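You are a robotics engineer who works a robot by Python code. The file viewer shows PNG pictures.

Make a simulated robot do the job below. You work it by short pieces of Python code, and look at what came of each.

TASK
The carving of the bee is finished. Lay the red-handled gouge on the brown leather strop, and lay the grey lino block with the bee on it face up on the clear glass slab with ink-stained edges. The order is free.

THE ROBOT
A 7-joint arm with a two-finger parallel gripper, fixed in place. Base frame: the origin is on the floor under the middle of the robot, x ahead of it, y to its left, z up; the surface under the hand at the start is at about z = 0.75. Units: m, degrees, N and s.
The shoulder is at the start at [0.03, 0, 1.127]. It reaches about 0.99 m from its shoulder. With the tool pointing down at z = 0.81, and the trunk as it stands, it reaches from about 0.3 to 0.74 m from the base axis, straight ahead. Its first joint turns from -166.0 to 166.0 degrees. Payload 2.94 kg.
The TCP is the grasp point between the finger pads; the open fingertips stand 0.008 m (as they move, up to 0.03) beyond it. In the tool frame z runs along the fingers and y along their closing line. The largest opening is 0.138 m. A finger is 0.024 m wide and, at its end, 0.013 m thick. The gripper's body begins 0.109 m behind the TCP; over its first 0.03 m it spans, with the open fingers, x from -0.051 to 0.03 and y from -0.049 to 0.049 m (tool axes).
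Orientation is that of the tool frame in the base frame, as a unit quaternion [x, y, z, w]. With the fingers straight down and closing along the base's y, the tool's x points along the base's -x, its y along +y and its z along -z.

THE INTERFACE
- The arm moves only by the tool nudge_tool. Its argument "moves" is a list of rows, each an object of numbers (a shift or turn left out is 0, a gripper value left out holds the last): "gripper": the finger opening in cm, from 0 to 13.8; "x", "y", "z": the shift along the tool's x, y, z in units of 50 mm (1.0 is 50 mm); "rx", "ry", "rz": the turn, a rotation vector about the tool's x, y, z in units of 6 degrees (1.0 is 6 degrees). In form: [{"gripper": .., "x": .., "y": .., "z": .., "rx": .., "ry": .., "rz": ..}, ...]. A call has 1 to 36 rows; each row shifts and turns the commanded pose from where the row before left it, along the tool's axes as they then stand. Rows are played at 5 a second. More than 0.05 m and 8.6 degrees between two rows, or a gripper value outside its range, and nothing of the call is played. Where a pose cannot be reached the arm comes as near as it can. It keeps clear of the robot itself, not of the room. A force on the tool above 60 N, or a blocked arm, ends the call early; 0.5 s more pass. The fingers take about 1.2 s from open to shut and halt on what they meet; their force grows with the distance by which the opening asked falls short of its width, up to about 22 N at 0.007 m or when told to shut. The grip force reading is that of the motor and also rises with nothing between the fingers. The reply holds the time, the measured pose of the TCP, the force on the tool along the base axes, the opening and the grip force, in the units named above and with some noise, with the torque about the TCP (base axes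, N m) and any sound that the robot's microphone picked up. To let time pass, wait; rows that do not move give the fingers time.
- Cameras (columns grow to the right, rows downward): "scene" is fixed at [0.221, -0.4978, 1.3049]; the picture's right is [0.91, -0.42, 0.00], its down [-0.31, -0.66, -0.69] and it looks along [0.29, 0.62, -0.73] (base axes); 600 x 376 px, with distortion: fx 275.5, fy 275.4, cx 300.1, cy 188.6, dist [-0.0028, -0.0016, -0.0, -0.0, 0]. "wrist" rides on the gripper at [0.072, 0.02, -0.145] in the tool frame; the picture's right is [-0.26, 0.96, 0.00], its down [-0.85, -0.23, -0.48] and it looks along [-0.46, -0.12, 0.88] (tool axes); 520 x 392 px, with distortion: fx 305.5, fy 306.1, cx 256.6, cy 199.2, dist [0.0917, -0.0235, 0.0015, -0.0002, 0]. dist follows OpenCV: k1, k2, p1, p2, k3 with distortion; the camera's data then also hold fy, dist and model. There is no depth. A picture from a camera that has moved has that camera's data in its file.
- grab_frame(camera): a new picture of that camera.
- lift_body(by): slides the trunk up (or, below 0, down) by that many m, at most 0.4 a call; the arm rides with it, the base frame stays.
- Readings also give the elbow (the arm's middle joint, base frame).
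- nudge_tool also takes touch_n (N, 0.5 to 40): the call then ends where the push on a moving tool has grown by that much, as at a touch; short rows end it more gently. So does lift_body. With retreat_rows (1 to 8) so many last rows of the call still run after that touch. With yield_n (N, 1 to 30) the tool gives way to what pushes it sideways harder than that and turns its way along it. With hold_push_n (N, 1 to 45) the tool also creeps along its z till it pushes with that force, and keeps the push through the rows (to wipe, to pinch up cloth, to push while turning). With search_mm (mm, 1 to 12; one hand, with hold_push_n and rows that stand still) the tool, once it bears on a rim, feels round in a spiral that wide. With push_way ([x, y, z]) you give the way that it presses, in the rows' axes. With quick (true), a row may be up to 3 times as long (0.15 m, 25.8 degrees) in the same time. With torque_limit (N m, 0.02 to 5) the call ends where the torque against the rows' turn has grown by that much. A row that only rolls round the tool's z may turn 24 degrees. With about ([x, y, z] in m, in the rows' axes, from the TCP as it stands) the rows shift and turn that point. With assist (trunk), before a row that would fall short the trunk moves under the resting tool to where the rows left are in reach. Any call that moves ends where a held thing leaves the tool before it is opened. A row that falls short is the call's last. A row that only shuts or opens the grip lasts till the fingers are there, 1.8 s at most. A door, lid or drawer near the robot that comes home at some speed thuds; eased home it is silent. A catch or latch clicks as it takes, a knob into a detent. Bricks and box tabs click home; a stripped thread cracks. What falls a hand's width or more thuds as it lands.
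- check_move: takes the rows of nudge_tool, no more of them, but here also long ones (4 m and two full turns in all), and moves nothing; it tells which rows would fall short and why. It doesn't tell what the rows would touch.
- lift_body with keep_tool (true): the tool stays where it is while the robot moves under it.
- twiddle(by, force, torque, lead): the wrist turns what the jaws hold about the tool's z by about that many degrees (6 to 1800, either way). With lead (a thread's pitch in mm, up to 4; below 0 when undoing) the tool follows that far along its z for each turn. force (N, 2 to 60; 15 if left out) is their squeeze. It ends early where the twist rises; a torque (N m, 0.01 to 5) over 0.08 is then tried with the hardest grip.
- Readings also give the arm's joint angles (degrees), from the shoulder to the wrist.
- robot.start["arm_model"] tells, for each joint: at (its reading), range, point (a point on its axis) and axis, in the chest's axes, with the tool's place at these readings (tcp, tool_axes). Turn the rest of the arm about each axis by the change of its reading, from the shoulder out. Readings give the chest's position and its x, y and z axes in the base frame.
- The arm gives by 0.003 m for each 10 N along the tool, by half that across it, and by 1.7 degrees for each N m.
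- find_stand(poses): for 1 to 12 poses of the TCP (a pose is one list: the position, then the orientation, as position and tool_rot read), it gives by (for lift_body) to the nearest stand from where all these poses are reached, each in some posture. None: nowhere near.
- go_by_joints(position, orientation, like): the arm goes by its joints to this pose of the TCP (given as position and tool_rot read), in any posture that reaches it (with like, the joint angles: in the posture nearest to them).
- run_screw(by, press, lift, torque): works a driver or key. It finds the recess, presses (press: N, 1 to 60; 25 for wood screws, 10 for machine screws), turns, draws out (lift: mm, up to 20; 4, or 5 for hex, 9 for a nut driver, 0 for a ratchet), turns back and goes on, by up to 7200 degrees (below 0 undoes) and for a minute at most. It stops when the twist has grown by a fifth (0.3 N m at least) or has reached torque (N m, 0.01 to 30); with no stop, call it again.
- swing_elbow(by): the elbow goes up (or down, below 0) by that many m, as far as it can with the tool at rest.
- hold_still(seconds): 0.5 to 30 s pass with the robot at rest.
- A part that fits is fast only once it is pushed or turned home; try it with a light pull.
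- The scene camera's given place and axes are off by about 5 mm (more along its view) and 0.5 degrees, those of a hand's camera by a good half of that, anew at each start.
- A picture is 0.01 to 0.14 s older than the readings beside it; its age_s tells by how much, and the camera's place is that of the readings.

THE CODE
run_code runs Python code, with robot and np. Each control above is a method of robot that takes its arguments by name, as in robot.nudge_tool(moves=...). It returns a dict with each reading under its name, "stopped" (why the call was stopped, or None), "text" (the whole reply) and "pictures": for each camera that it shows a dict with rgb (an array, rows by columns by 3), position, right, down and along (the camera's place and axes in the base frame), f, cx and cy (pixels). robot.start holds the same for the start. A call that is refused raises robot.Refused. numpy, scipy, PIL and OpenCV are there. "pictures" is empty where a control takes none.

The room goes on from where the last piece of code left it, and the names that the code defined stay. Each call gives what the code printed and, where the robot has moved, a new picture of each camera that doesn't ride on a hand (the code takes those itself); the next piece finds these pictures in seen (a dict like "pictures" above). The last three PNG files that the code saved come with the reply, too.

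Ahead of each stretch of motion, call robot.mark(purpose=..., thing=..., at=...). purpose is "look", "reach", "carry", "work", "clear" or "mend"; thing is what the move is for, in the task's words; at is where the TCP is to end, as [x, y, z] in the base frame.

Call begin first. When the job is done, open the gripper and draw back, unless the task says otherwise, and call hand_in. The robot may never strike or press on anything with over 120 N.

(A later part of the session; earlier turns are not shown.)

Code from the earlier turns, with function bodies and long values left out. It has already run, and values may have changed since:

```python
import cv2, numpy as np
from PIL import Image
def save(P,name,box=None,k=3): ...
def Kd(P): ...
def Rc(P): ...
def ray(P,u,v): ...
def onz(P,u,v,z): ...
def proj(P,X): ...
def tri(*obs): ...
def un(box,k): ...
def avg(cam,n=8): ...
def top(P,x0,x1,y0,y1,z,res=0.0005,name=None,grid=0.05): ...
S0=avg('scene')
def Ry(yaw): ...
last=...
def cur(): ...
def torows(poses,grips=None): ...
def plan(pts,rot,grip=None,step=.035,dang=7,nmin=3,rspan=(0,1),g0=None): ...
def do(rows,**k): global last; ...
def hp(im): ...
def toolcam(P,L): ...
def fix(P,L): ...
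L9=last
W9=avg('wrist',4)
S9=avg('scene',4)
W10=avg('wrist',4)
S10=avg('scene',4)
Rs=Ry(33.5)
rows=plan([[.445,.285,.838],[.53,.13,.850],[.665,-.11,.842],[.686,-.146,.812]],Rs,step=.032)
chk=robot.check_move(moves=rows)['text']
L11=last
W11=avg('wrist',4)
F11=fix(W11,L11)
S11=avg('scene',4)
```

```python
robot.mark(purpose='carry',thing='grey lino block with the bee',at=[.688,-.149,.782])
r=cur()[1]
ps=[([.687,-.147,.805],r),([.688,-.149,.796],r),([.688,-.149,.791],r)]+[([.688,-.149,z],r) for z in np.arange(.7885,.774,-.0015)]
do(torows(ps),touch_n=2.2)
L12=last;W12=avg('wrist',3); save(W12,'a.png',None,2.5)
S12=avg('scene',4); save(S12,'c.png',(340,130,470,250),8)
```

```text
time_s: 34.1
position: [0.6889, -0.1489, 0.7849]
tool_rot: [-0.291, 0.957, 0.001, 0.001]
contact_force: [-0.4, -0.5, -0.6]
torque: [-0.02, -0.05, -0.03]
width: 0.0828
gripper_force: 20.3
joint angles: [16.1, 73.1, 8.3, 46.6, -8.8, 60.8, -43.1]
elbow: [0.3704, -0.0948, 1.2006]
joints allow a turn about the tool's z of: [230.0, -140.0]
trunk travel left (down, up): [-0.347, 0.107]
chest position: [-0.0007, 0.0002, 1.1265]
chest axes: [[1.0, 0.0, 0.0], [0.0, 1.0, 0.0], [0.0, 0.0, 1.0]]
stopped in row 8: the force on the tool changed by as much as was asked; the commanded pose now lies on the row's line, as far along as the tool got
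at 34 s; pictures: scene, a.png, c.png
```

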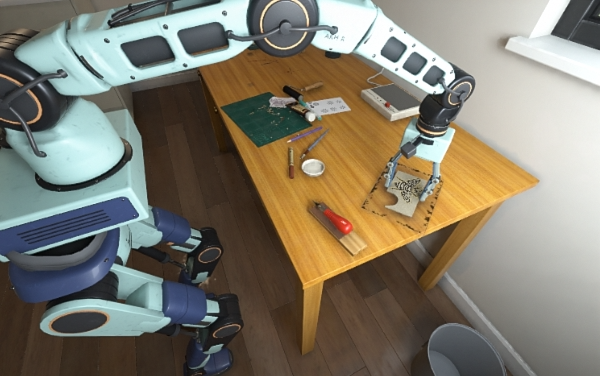

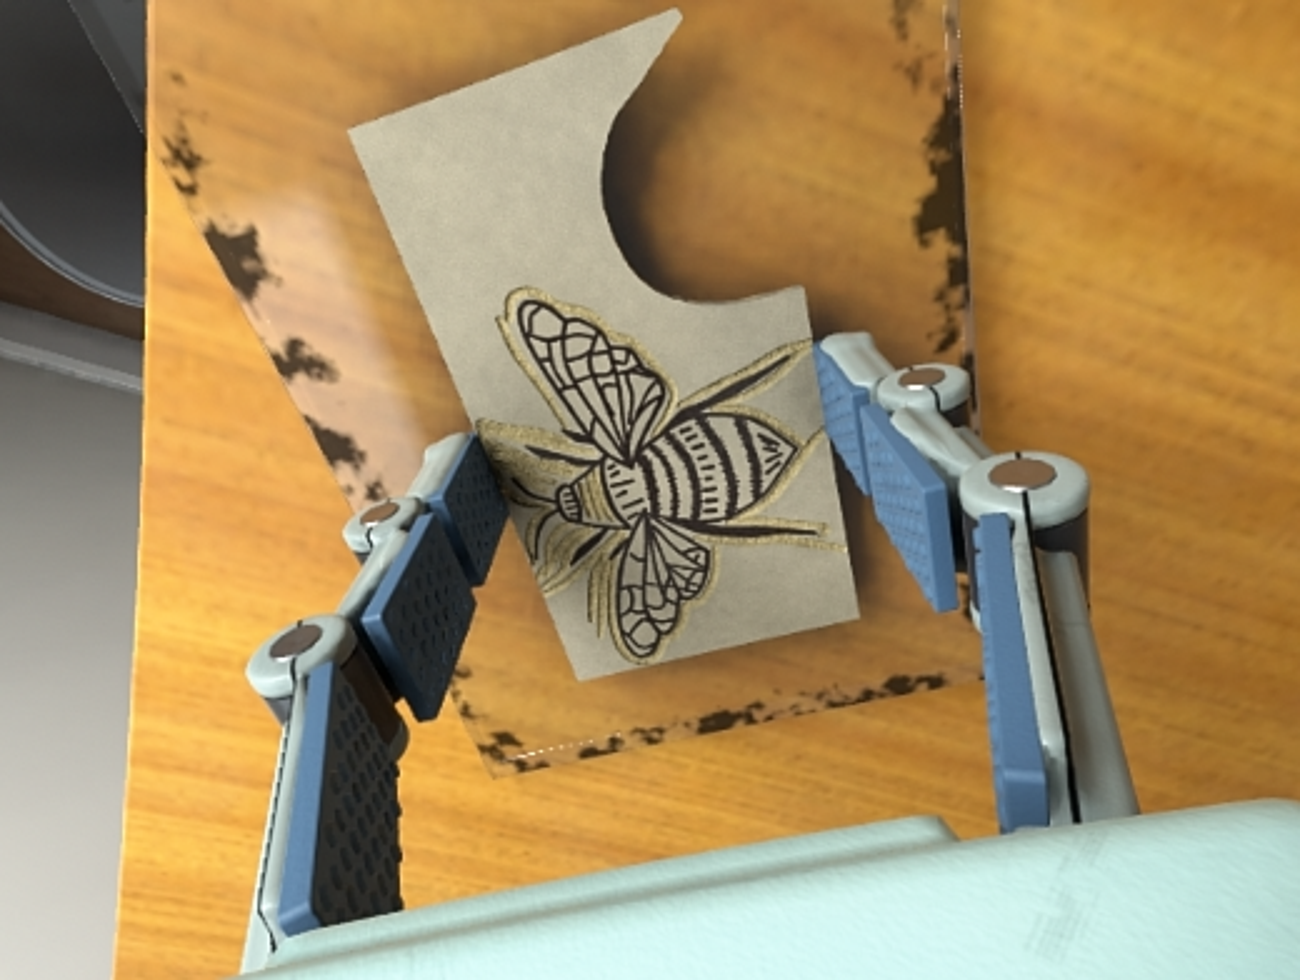

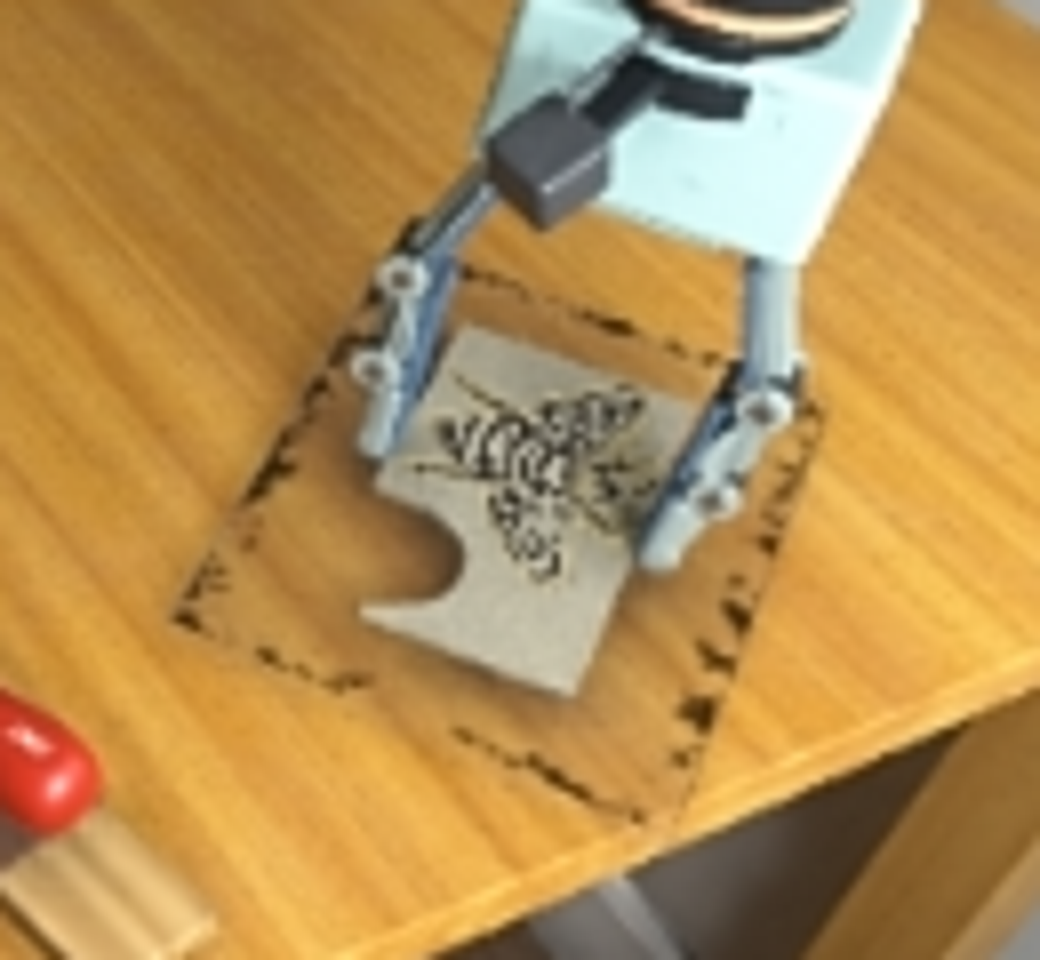

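```python
robot.mark(purpose='clear',thing='grey lino block with the bee',at=[.62,-.13,.93])
rows=[dict(gripper=8.6),dict(gripper=9.8)]+plan([[.686,-.148,.825],[.62,-.13,.93]],cur()[1],grip=11.0)
print(robot.check_move(moves=rows)['text'])
do(rows)
L13=last;W13=avg('wrist',3); save(W13,'a.png',None,2.5)
S13=avg('scene',8); save(S13,'c.png',(280,140,470,280),6)
a_=top(S0,.3,.8,-.02,.52,.754,.0008,grid=0);b_=top(S13,.3,.8,-.02,.52,.754,.0008,grid=0);Image.fromarray(np.hstack([a_,b_])).save('b.png')
```

```text
every row is in reach
time_s: 37.2
position: [0.6204, -0.1291, 0.931]
tool_rot: [-0.291, 0.957, 0.001, 0.001]
contact_force: [0.1, 0.3, 0.0]
torque: [0.0, 0.05, 0.01]
width: 0.1101
gripper_force: 0.1
joint angles: [18.0, 46.8, 9.3, 73.8, -7.5, 60.0, -41.6]
elbow: [0.3028, -0.0836, 1.3502]
joints allow a turn about the tool's z of: [240.0, -150.0]
trunk travel left (down, up): [-0.347, 0.107]
chest position: [-0.0006, 0.0002, 1.1264]
chest axes: [[1.0, 0.0, -0.0001], [0.0, 1.0, 0.0], [0.0001, 0.0, 1.0]]
at 37 s; pictures: scene, a.png, c.png, b.png
```

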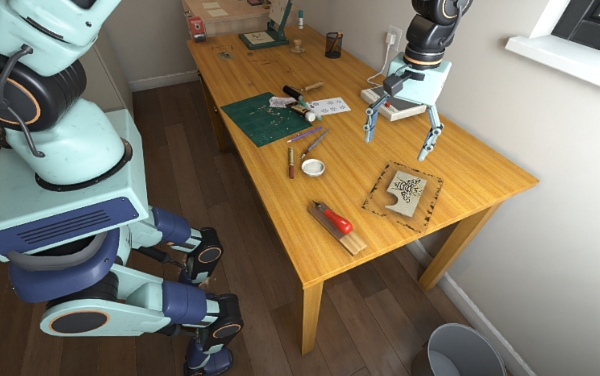

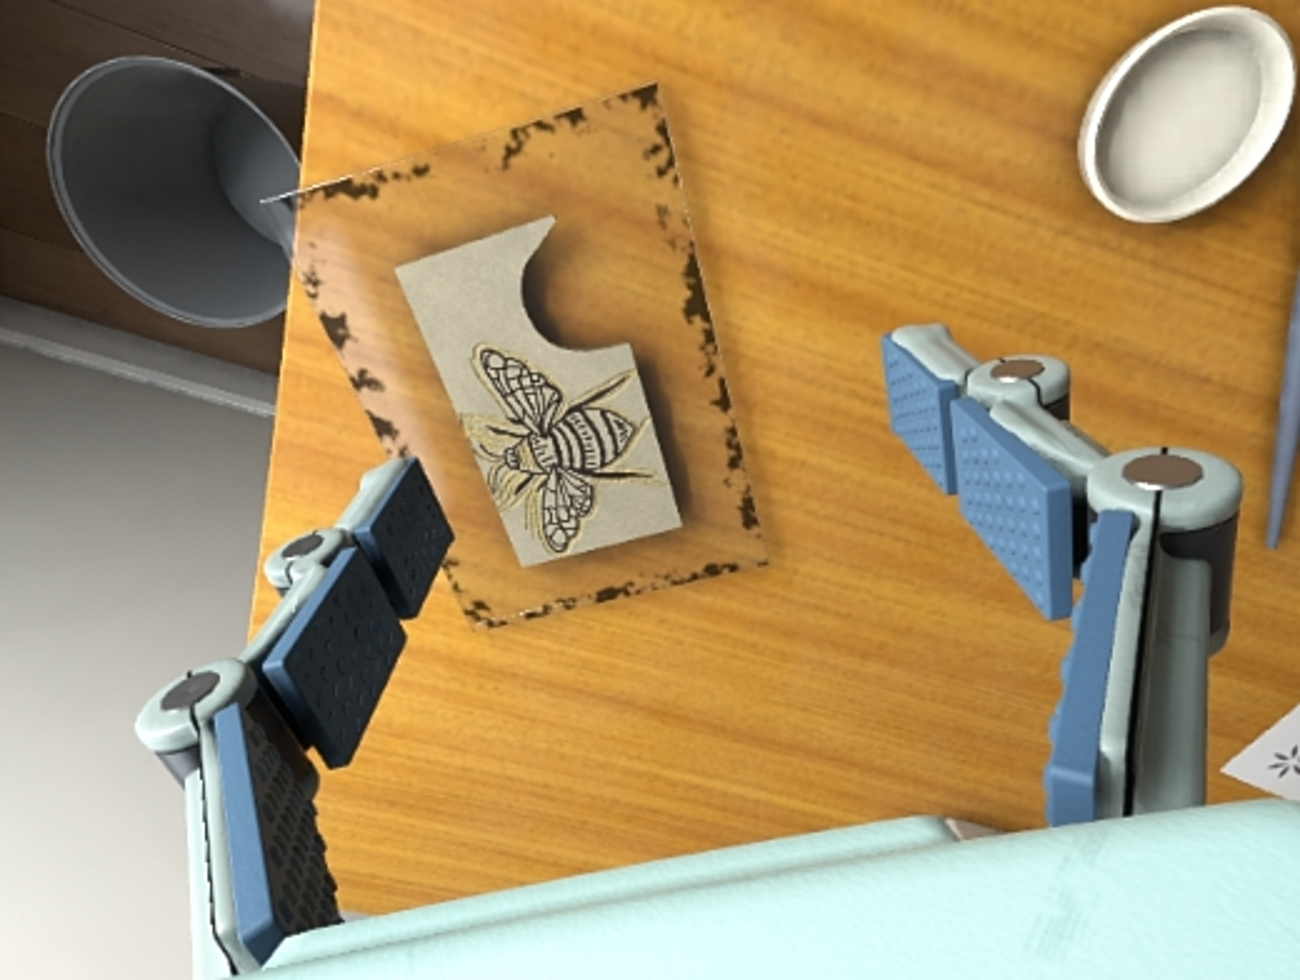

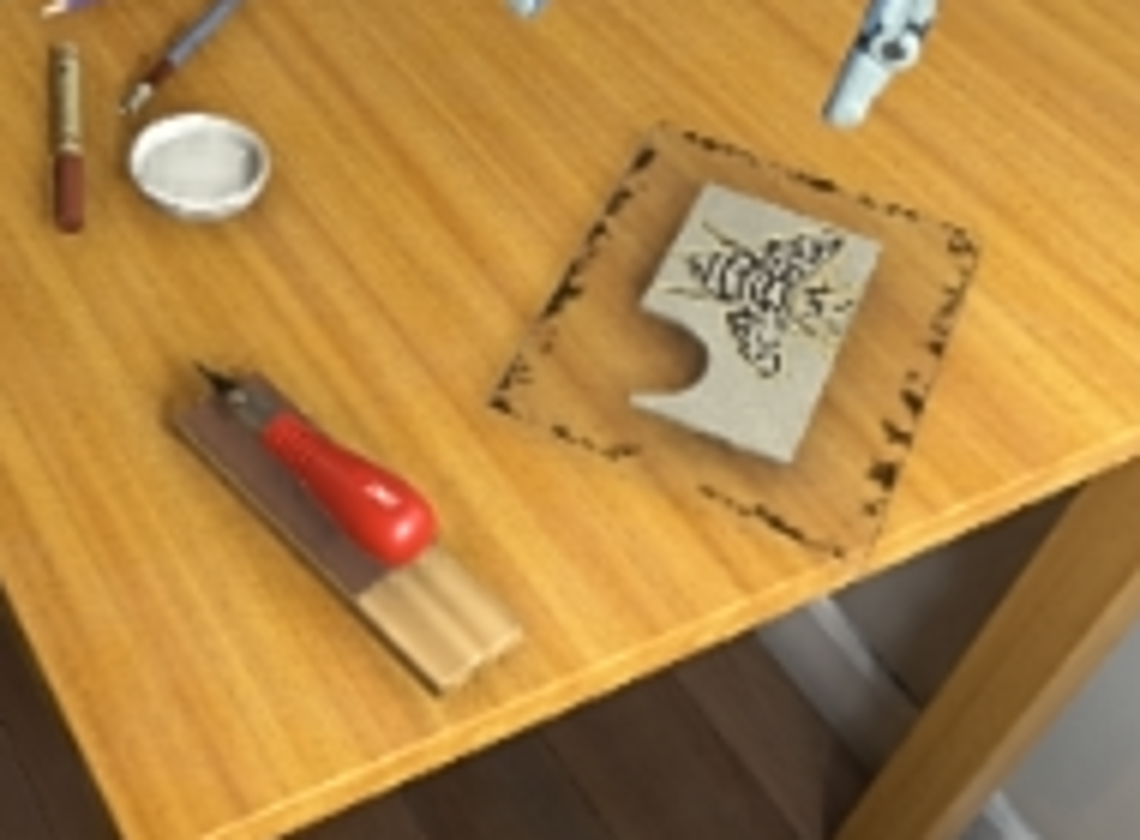

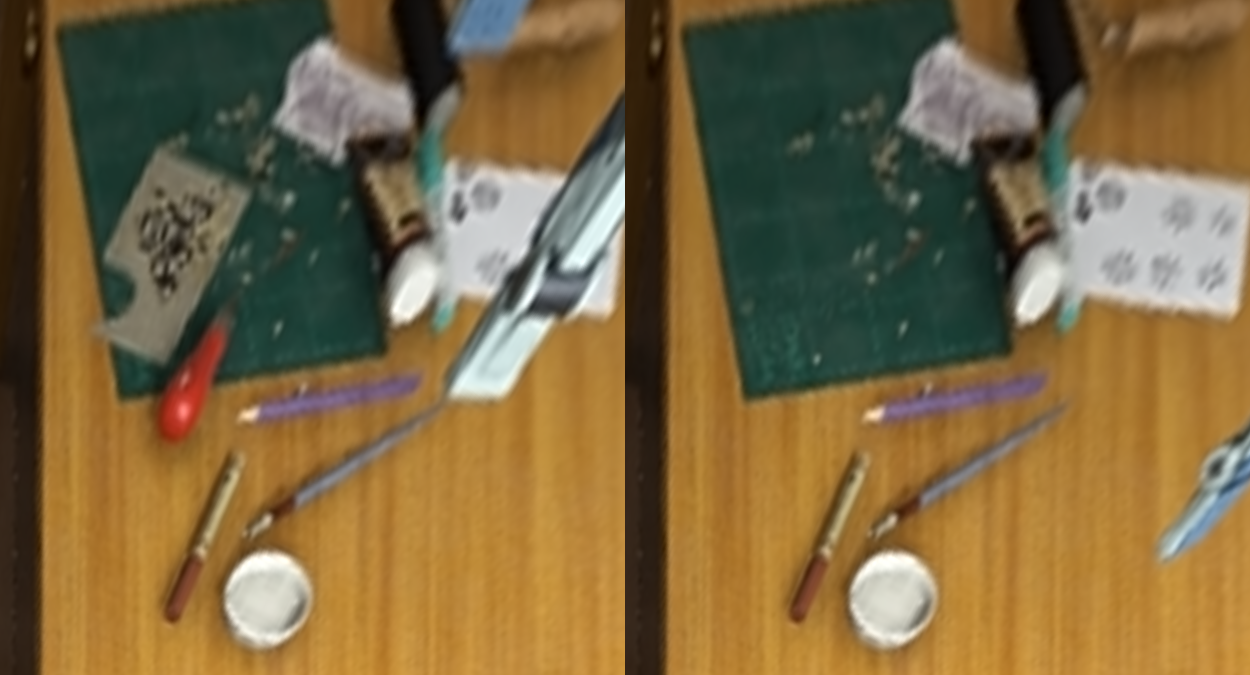

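Request:
hand_in()

```text
Handed in.
```

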